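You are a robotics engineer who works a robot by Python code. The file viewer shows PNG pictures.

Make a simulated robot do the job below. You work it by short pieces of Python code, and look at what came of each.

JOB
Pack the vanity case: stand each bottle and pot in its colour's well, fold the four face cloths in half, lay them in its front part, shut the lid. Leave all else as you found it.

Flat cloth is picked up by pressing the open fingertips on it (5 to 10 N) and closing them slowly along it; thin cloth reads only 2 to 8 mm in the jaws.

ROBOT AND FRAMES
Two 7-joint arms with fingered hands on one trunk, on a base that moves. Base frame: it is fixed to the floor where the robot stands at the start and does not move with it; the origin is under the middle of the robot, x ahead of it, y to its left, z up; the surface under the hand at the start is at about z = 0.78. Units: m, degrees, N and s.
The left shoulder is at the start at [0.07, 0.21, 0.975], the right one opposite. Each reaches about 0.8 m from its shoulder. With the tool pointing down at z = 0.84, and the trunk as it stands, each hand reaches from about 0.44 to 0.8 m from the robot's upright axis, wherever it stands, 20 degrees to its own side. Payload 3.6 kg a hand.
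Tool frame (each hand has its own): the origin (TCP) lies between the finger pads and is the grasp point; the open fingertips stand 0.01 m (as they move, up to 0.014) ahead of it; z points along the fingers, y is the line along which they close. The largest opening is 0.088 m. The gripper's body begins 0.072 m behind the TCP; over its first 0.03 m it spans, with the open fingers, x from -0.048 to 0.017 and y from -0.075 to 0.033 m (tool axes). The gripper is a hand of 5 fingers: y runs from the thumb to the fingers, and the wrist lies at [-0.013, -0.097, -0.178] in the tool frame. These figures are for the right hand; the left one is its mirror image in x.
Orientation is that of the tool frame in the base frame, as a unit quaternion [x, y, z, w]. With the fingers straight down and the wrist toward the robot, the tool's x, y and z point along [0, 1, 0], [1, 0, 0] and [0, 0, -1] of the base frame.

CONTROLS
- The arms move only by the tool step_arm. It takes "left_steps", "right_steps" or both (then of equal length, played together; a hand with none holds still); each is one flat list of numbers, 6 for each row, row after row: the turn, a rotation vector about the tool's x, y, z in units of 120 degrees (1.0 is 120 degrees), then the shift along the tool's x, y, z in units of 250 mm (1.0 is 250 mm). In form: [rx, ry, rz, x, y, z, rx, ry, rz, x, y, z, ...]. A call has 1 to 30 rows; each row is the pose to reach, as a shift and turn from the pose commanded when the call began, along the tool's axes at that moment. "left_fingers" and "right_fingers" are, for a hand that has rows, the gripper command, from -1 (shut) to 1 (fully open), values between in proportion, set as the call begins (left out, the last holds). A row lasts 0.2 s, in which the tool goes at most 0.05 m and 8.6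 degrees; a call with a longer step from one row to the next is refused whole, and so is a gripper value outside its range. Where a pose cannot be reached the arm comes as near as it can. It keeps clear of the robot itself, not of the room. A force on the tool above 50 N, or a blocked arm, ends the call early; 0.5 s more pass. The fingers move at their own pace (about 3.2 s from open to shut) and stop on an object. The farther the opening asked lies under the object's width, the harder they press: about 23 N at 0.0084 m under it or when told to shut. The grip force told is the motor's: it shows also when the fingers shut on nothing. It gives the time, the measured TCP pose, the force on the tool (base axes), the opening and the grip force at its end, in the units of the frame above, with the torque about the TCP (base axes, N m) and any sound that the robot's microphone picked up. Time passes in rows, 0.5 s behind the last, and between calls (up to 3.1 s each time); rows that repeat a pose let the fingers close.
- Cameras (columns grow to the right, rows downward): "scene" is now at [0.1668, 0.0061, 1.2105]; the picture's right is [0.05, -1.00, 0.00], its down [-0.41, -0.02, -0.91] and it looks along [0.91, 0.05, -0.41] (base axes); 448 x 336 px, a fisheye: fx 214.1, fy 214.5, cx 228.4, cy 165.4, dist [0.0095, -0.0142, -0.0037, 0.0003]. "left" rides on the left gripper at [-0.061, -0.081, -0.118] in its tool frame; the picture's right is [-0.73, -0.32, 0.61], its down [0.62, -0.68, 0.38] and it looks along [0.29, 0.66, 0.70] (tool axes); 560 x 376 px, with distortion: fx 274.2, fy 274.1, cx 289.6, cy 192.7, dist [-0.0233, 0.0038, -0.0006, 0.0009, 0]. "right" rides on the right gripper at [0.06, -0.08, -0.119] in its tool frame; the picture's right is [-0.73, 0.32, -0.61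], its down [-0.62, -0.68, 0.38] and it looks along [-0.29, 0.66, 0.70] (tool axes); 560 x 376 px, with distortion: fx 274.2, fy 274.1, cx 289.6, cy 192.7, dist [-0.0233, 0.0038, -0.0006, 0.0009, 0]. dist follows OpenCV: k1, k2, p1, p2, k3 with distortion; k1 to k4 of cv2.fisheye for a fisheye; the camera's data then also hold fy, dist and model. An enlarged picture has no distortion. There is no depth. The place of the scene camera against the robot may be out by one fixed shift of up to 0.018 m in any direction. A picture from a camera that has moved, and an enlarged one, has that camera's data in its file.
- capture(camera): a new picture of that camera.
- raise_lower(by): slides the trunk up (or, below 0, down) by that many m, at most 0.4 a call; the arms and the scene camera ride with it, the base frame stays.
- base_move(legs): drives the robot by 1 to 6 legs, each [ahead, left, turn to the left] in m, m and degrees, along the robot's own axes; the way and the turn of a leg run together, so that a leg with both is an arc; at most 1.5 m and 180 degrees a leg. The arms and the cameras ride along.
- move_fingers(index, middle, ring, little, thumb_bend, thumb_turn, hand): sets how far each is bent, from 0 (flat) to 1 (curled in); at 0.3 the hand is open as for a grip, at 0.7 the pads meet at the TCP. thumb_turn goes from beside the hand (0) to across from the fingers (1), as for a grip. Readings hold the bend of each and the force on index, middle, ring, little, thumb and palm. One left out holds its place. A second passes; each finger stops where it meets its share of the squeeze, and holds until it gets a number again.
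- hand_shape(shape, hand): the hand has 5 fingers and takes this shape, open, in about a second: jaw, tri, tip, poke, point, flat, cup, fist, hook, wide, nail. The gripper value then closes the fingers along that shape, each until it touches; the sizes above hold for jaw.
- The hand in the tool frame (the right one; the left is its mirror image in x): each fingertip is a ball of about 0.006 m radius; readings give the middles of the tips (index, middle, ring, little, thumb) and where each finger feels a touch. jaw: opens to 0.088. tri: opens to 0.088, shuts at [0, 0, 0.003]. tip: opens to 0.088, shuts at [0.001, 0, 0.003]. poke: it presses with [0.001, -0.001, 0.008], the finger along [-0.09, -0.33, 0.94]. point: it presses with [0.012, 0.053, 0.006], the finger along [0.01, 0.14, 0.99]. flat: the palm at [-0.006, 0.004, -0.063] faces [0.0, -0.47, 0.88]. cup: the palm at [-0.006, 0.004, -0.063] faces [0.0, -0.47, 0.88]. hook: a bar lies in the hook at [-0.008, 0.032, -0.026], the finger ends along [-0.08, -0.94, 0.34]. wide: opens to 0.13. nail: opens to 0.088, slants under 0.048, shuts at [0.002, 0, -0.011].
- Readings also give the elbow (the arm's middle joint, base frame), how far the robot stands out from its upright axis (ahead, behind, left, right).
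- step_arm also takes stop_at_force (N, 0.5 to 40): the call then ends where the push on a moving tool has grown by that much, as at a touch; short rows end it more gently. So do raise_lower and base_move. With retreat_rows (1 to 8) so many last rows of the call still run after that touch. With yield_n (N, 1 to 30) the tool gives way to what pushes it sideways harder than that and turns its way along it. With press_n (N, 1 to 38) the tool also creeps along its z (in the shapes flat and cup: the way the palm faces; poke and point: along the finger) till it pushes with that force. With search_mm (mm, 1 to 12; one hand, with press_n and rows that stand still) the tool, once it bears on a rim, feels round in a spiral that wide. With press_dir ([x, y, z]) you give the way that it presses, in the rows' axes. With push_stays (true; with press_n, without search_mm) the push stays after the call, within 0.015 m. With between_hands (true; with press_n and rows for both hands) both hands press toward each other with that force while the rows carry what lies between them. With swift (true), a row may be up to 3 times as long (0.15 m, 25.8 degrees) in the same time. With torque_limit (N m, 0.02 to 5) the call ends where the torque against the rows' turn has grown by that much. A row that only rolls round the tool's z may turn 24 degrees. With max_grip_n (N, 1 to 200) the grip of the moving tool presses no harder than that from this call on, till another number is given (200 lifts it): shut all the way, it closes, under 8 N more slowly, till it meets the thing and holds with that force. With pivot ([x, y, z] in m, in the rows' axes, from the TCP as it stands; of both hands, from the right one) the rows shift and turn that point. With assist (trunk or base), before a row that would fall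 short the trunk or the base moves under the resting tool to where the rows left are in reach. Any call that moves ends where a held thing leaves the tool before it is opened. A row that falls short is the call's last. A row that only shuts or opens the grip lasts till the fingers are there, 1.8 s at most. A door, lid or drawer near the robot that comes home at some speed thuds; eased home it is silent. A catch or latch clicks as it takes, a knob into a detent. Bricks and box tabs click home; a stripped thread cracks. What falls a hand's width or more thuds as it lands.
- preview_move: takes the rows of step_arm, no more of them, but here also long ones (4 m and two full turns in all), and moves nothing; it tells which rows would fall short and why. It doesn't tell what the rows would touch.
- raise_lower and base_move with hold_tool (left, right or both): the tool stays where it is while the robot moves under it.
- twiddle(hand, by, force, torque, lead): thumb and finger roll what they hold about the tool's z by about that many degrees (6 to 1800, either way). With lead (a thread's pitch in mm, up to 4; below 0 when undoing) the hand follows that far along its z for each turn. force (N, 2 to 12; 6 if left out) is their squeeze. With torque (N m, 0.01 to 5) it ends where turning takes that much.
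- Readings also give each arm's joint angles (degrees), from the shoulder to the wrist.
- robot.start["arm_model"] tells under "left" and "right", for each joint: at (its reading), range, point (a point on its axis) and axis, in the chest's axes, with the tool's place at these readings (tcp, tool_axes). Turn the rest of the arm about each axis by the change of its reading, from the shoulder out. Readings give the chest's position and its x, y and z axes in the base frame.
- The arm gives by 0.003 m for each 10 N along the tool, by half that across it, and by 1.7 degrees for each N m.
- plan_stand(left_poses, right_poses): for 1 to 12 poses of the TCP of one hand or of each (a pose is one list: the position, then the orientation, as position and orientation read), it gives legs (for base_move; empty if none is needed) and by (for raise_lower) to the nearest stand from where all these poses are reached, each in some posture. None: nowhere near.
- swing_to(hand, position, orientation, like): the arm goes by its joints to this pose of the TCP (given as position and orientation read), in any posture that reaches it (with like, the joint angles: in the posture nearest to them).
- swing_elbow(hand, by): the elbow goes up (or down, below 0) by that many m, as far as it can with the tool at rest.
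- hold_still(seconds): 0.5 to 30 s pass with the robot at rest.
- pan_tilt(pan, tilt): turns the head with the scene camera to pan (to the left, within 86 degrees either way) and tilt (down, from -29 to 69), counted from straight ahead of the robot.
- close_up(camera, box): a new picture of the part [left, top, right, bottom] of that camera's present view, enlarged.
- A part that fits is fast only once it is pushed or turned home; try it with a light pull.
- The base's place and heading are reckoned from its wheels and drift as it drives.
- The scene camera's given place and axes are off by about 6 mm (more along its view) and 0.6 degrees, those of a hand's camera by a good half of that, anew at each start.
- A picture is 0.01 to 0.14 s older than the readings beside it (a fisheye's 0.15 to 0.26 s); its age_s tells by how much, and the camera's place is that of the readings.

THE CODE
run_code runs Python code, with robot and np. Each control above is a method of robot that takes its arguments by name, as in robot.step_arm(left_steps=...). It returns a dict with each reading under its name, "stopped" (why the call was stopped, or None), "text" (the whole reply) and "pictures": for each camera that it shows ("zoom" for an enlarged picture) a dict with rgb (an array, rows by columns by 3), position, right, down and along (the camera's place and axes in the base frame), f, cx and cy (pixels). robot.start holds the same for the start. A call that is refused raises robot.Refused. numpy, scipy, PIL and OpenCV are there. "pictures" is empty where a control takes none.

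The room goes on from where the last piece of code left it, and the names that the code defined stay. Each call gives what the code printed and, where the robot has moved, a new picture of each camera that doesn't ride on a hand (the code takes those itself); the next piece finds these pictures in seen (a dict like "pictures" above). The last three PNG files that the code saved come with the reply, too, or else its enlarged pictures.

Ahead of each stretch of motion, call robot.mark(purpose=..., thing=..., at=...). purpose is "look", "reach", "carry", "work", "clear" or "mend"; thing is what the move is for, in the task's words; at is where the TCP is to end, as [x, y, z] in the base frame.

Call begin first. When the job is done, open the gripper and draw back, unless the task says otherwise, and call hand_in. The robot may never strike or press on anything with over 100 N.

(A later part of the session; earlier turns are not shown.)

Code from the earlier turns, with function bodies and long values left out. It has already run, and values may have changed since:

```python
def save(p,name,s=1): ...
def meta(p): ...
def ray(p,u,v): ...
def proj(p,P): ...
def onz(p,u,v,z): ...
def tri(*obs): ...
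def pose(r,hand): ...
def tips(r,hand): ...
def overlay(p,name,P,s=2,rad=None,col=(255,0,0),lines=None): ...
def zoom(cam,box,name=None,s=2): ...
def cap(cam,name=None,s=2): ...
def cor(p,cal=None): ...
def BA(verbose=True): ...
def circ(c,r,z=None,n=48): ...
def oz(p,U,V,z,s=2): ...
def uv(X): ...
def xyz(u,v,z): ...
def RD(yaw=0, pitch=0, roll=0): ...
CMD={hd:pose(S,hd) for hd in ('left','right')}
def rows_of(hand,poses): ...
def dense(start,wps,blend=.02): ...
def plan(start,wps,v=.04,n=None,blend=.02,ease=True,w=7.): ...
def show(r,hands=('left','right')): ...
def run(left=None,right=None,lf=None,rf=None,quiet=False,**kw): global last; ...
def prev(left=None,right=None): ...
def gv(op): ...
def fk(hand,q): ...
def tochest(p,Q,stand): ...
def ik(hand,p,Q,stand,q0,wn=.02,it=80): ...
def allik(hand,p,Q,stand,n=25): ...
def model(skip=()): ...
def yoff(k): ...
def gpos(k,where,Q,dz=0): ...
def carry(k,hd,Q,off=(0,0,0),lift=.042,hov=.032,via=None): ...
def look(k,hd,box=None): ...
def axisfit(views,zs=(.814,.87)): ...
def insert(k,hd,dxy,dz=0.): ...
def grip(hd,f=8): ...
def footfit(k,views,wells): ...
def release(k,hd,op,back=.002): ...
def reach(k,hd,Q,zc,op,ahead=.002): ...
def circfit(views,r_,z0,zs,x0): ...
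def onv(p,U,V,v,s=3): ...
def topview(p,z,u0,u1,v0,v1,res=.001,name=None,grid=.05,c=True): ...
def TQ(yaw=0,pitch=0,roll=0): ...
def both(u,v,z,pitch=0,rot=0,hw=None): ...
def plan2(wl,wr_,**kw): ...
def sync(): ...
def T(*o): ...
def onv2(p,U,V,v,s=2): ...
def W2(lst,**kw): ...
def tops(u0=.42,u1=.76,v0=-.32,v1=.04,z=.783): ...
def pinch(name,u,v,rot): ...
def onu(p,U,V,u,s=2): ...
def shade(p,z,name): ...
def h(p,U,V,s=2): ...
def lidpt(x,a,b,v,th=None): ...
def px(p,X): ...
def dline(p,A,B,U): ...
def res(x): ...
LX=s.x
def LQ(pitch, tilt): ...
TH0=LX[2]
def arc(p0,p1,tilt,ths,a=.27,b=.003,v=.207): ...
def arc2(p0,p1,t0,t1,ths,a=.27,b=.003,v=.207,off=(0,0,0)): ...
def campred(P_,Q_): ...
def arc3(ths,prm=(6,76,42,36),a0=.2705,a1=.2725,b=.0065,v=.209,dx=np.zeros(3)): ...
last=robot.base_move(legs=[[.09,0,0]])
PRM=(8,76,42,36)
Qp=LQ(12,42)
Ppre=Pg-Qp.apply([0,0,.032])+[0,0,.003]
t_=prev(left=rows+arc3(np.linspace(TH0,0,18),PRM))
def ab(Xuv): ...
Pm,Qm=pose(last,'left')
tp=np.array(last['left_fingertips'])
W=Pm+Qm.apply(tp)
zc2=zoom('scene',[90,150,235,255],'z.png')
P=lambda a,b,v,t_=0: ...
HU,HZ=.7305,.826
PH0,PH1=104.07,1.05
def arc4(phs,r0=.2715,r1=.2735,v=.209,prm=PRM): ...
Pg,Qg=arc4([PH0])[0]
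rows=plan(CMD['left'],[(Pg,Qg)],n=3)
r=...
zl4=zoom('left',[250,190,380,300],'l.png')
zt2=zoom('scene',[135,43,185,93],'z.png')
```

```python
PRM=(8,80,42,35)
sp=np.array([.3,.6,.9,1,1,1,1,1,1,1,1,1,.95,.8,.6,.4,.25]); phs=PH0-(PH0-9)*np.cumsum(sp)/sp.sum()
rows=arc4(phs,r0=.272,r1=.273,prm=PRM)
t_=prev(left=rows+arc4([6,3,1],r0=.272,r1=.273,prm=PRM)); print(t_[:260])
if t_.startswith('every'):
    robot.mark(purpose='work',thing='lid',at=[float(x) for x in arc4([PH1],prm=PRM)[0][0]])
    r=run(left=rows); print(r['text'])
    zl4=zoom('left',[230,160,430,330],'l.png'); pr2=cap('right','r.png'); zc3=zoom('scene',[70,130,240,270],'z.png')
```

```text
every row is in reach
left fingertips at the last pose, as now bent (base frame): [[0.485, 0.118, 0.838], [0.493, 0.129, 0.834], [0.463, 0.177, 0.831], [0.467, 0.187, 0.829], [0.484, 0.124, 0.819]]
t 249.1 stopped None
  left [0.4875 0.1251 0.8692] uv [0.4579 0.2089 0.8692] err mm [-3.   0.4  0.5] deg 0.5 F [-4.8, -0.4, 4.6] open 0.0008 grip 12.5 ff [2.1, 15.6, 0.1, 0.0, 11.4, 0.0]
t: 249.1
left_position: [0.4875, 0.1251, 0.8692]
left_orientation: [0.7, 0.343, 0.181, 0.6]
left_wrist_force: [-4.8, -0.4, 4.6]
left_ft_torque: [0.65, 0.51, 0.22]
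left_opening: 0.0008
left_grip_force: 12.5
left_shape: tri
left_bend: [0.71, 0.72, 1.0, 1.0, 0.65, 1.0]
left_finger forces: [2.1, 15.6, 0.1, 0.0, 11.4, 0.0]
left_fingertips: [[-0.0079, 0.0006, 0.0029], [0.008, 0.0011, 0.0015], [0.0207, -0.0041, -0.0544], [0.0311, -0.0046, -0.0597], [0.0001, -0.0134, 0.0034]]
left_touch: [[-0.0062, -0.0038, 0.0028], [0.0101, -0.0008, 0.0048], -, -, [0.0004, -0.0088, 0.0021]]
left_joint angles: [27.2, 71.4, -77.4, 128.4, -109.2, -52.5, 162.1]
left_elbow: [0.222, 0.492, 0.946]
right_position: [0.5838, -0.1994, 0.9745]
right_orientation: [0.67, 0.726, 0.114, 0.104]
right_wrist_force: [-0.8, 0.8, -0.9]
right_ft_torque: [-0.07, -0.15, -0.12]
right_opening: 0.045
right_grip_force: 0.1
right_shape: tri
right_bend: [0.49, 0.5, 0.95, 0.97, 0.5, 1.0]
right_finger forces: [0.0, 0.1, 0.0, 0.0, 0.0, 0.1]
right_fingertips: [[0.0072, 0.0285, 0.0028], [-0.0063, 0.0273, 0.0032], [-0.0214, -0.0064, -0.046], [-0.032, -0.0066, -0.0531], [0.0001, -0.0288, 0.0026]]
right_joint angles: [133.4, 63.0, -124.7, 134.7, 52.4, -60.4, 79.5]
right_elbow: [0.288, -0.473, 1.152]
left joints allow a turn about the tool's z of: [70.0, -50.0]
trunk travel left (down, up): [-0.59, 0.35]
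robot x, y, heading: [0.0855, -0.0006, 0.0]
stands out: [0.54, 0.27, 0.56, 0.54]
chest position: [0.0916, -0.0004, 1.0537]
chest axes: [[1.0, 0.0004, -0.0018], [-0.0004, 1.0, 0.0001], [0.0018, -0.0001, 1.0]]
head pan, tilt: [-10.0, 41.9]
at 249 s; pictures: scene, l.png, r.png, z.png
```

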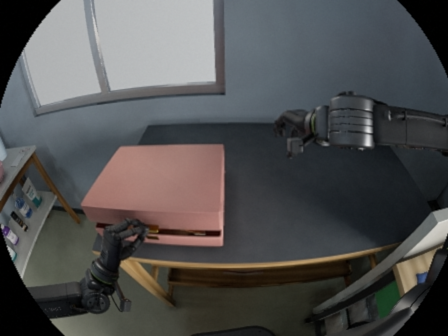

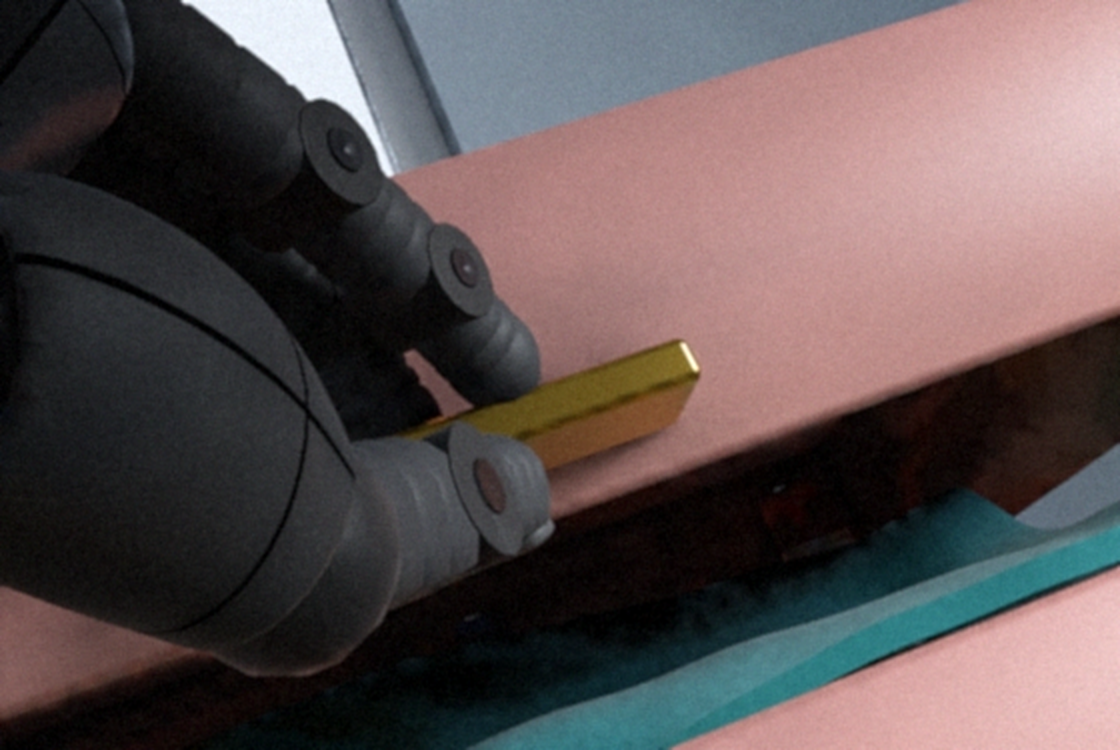

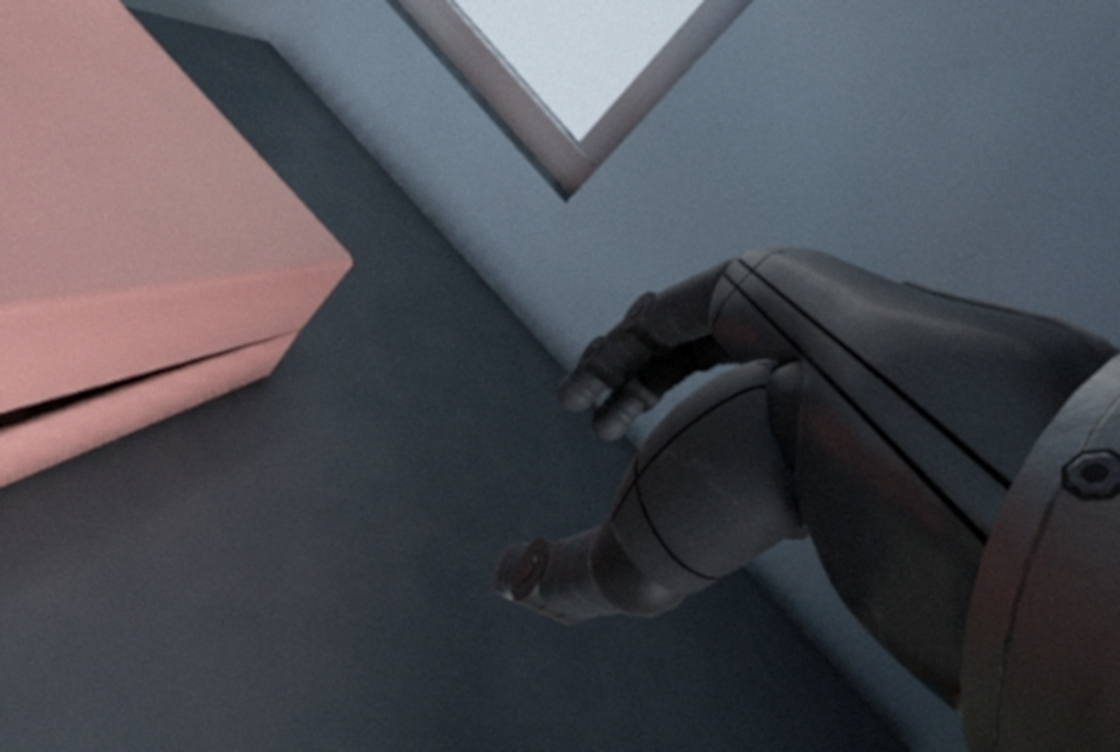

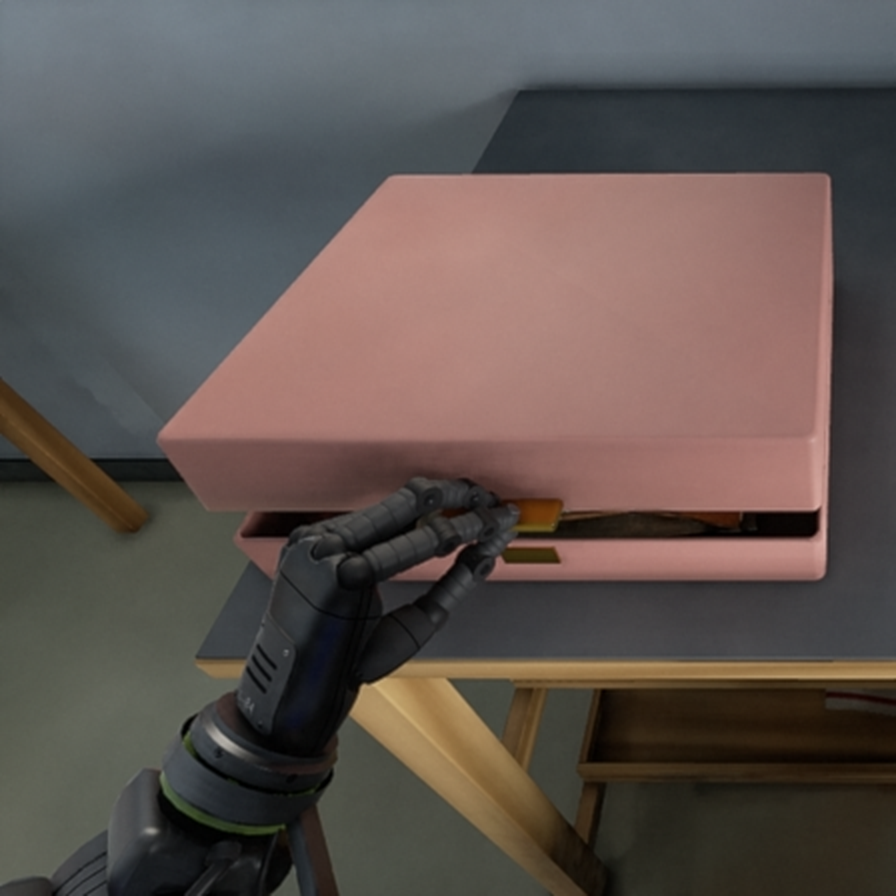

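```python
u0,v0,z0=uv(CMD['left'][0]); print(u0,z0)
rows=[]
for s_ in (.25,.5,.72,.88,1):
    zz=z0+(.826-z0)*s_; uu=HU-np.sqrt(.2735**2-(zz-HZ)**2)
    rows.append((xyz(uu,v0,zz),LQ(74.5+4*s_,35)))
print(prev(left=rows)[:100])
r=run(left=rows,stop_at_force=12); print(r['text'][:900])
zl4=zoom('left',[230,160,430,330],'l.png'); zr4=zoom('right',[0,120,200,260],'r.png'); zc3=zoom('scene',[70,130,240,270],'z.png')
```

```text
0.4609 0.8687
every row is in reach
left fingertips at the last pose, as now bent (base frame): [[0.483, 0.119, 0.
t 251.5 stopped stopped in row 5 (left hand): the force on the tool changed by as much as was asked; the commanded pose now lies on the row's line, as far along as the tool got
  left [0.4834 0.1274 0.836 ] uv [0.4534 0.2105 0.836 ] err mm [-3.2  2.1 10. ] deg 0.5 F [-6.1, 2.1, 8.4] open 0.0035 grip 11.8 ff [4.9, 9.8, 0.0, 0.0, 11.7, 0.0]
heard click
t: 251.5
left_position: [0.4834, 0.1274, 0.836]
left_orientation: [0.688, 0.329, 0.205, 0.614]
left_wrist_force: [-6.1, 2.1, 8.4]
left_ft_torque: [0.59, 0.54, 0.2]
left_opening: 0.0035
left_grip_force: 11.8
left_shape: tri
left_bend: [0.7, 0.7, 1.0, 1.0, 0.65, 0.99]
left_finger forces: [4.9, 9.8, 0.0, 0.0, 11.7, 0.0]
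left_fingertips: [[-0.0063, 0.0044, 0.0028], [0.0047, 0.0063, 0.0032], [0.0207, -0.0041, -0.0544], [0.0311, -0.0046, -0.0597], [-0.0034, -0.0094, 0.0005]]
left_touch: [[-0.0065, 0.0004, 0.0038], [0.0066, 0.0018, 0.0038], -, -, [-0.0032, -0.0048, 0.0018]]
left_joint angles: [26.9, 67.0, -82.0, 120.6, -116.0, -59.9, 163.3]
left_elbow: [0.229, 0.481, 0.925]
right_position: [0.5837, -0.1991, 0.9745]
right_orientation: [0.67, 0.726, 0.114, 0.104]
right_wrist_force: [-1.2, -0.2, -1.5]
right_ft_torque: [0.04, -0.23, -0.02]
right_opening: 0.045
right_grip_force: 0.0
right_shape: tri
at 252 s; pictures: scene, l.png, r.png, z.png
```

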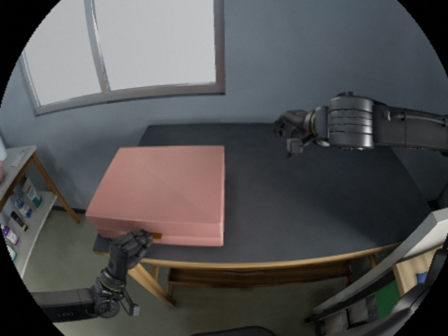

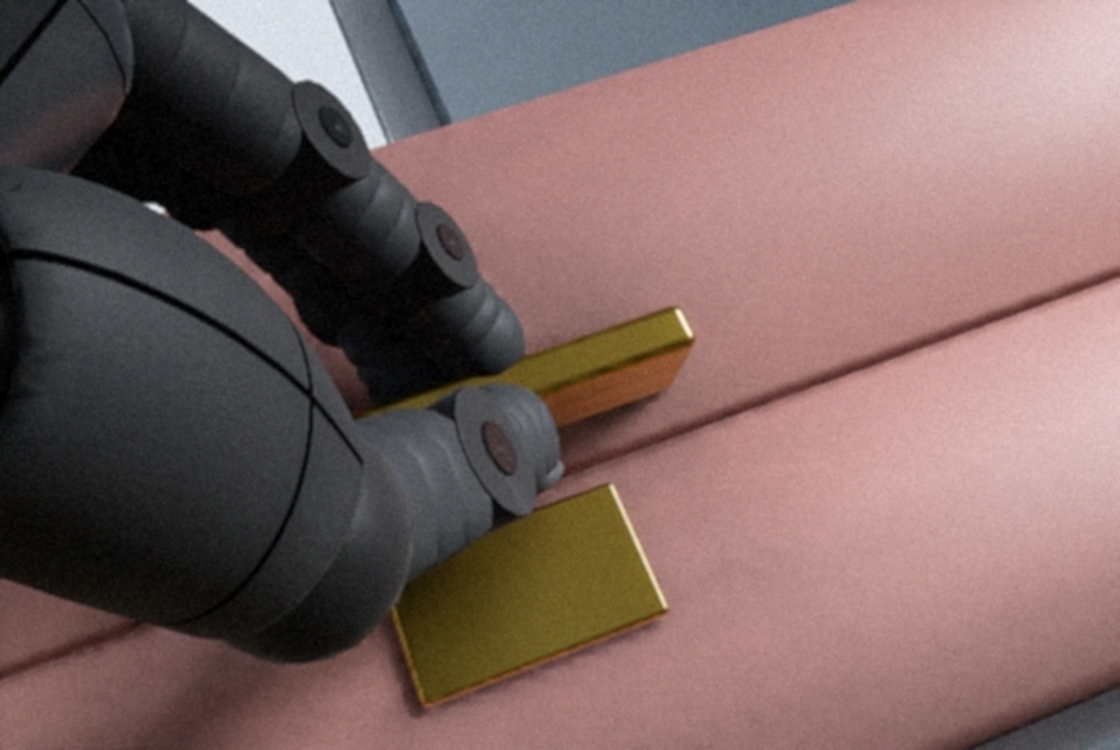

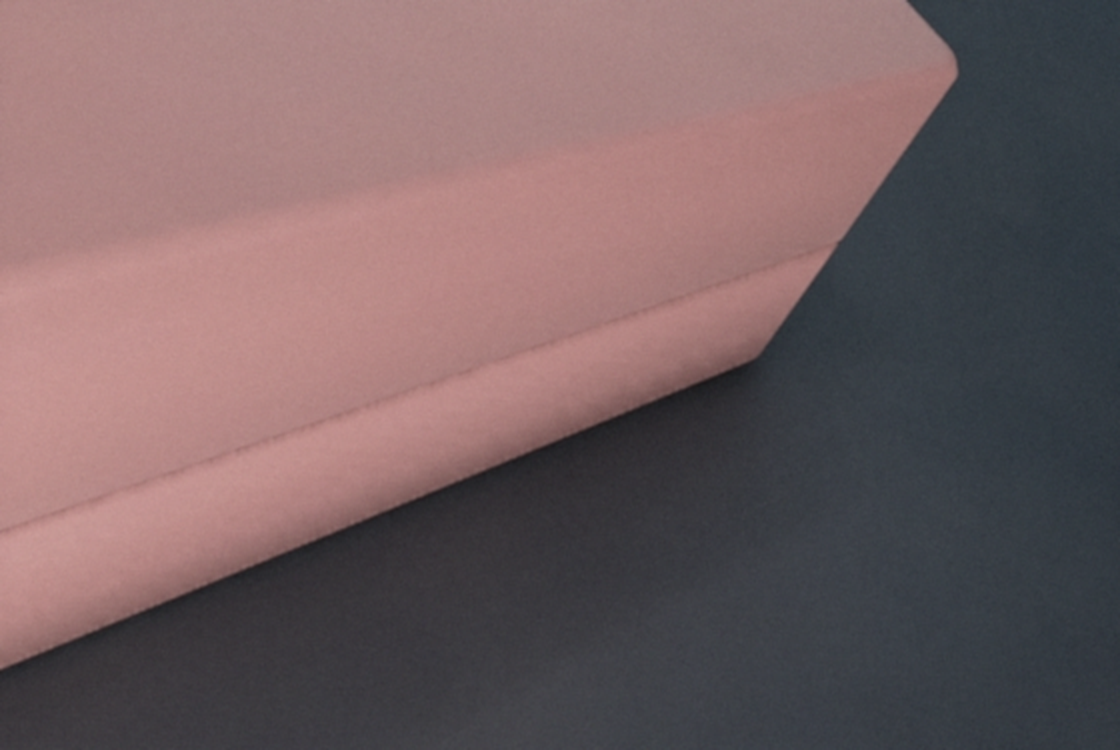

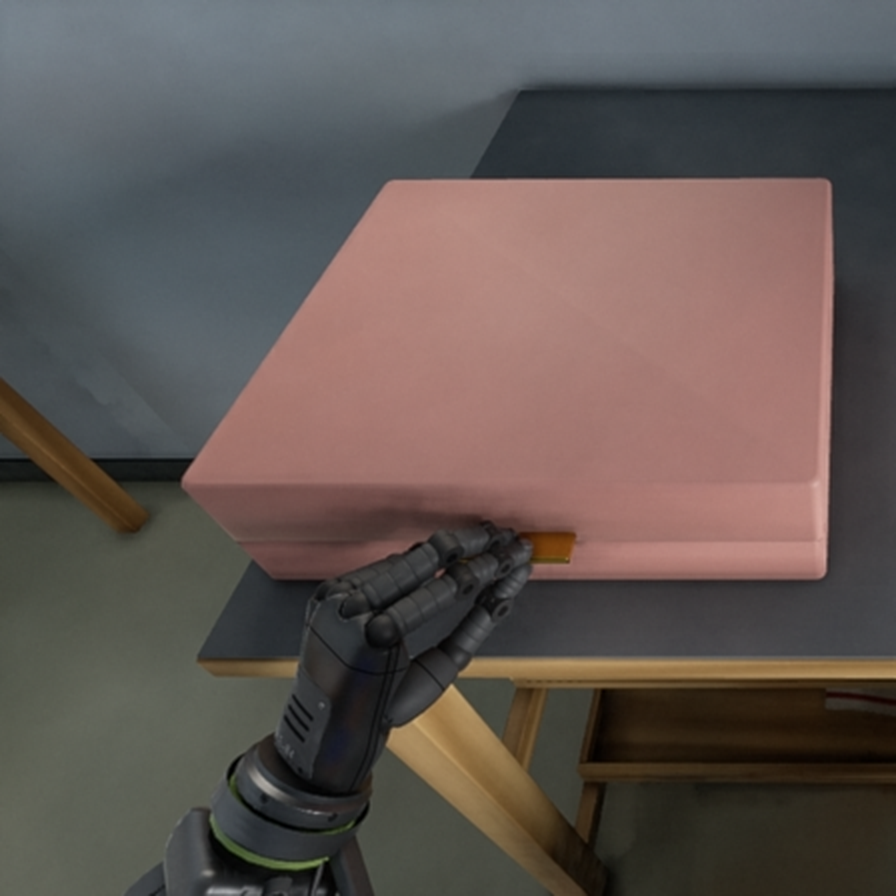

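```python
P0,Q0=CMD['left']; PE=xyz(.385,.33,.925)
robot.mark(purpose='clear',thing='lid',at=[float(x) for x in PE])
w1=P0-Q0.apply([0,0,.03])
rows=[(P0,Q0),(P0-Q0.apply([0,0,.001]),Q0)]+plan((P0-Q0.apply([0,0,.001]),Q0),[(w1,Q0),(xyz(.40,.28,.875),LQ(70,35)),(PE,LQ(58,35))],v=.028,blend=.02)
t_=prev(left=rows); print(len(rows),t_[:260])
if t_.startswith('every'):
    r=run(left=rows,lf=gv(.06)); print(r.get('heard'))
    zc4=zoom('scene',[70,130,240,270],'z.png'); pl5=cap('left','l.png'); ps=cap('scene','s.png')
```

```text
10 left hand would fall short: row 7, 8, 9, 10 (row 7: joint 7 at its end (1 is at the shoulder); short by 0.025 m and 4.0 degrees; another posture of the arm reaches the last pose; with assist the robot looks for a place from which the rows are in reach)
left fi
at 252 s; pictures: scene
```

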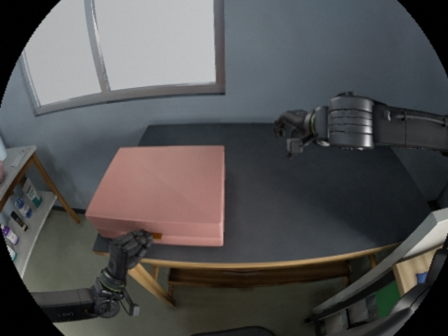

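```python
ok=None
for PE,QE in ((xyz(.385,.28,.87),LQ(76,35)),(xyz(.38,.27,.86),LQ(76,25)),(xyz(.385,.26,.85),LQ(78,22)),(xyz(.385,.29,.86),LQ(78,15)),(xyz(.39,.25,.84),LQ(78,30))):
    s0=(P0-Q0.apply([0,0,.001]),Q0)
    rows=[(P0,Q0),s0]+plan(s0,[(w1,Q0),(PE,QE)],v=.026,blend=.02)
    t_=prev(left=rows); print(uv(PE),len(rows),t_[:130].replace('\n',' | '))
    if t_.startswith('every'): ok=rows; break
if ok:
    robot.mark(purpose='clear',thing='lid',at=[float(x) for x in PE])
    r=run(left=ok,lf=gv(.06)); print(r.get('heard'))
    zc4=zoom('scene',[70,130,240,270],'z.png'); pl5=cap('left','l.png'); ps=cap('scene','s.png')
```

```text
[0.385 0.28  0.87 ] 8 every row is in reach | left fingertips at the last pose, as now bent (base frame): [[0.429, 0.199, 0.875], [0.437, 0.207, 0.875], [
t 255.9 stopped None
  left [0.4296 0.2063 0.8699] uv [0.3866 0.2787 0.8699] err mm [ 1.3 -1.6 -0.1] deg 0.4 F [-4.1, 1.2, 4.6] open 0.0592 grip 0.2 ff [0.1, 0.1, 0.0, 0.1, 0.0, 0.0]
None
at 256 s; pictures: scene, z.png, l.png, s.png
```

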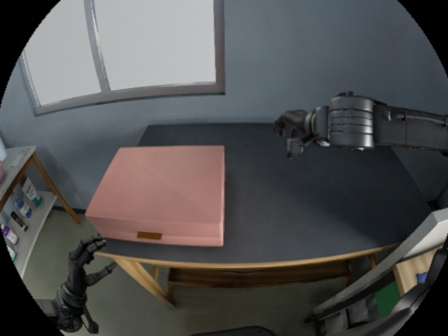

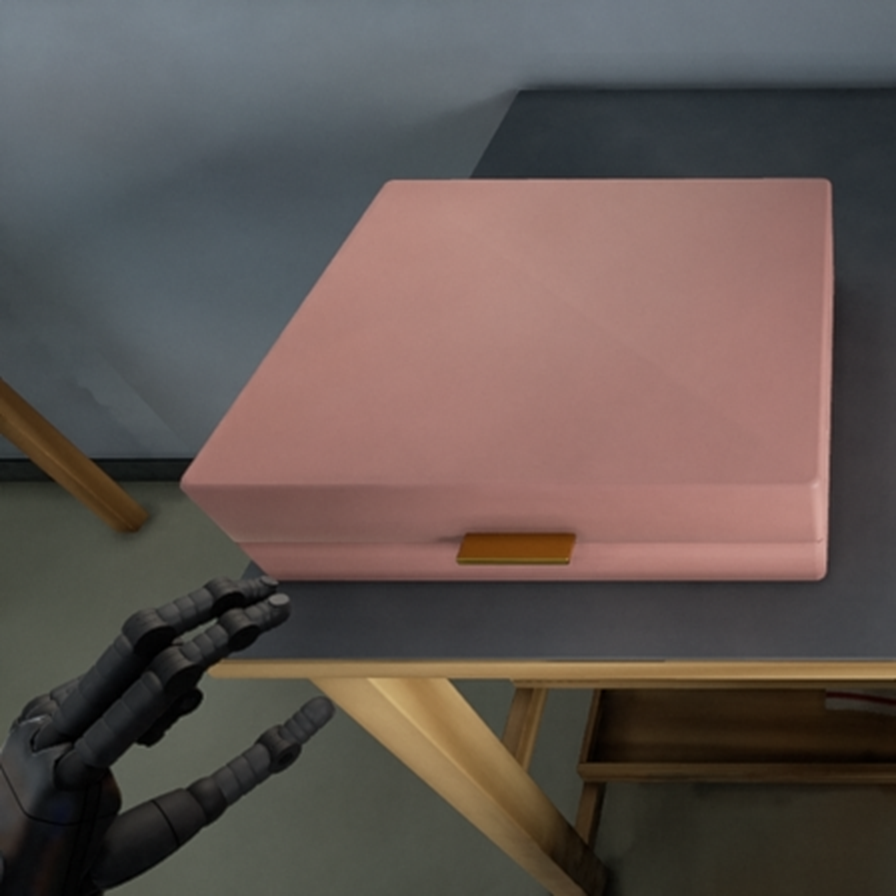

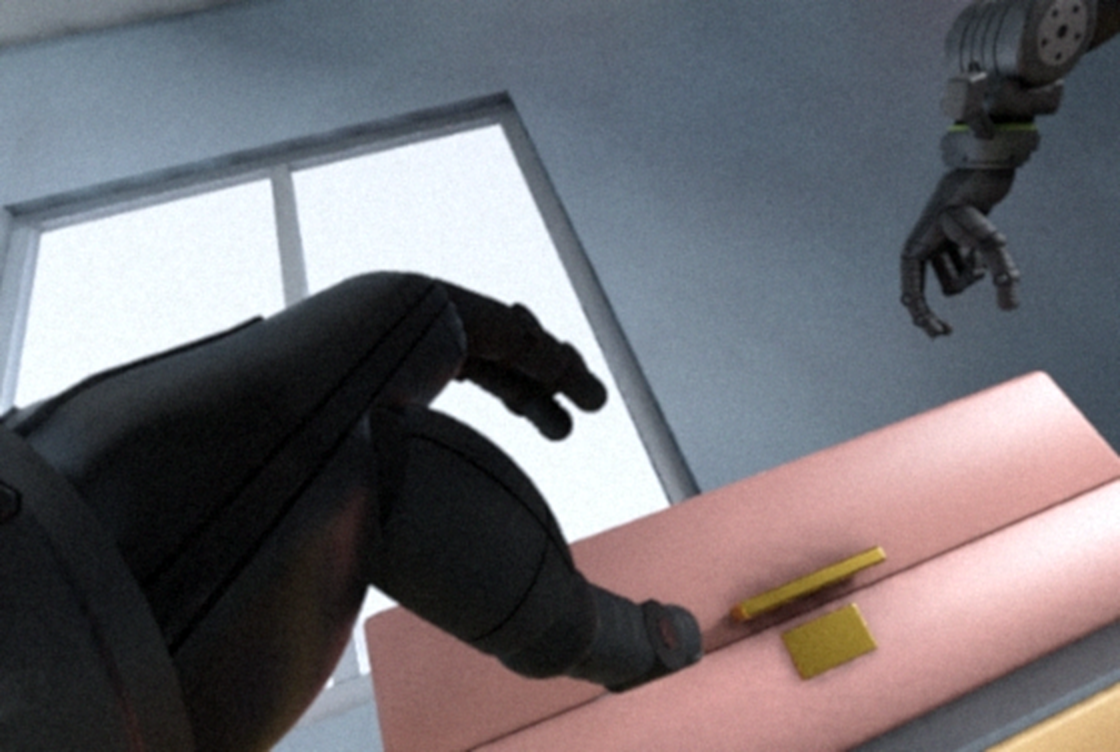

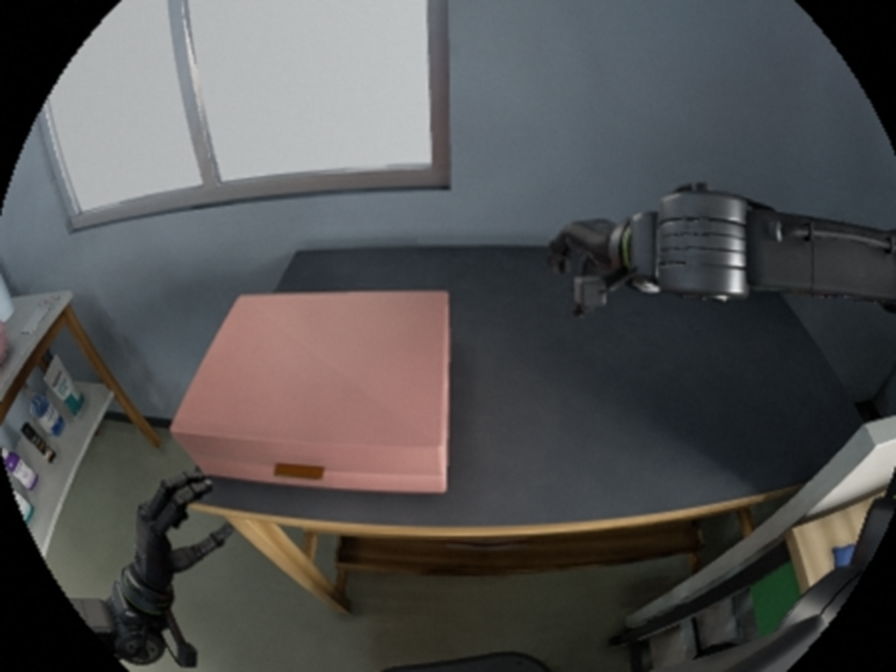

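Request:
hand_in()

```text
Handed in.
```

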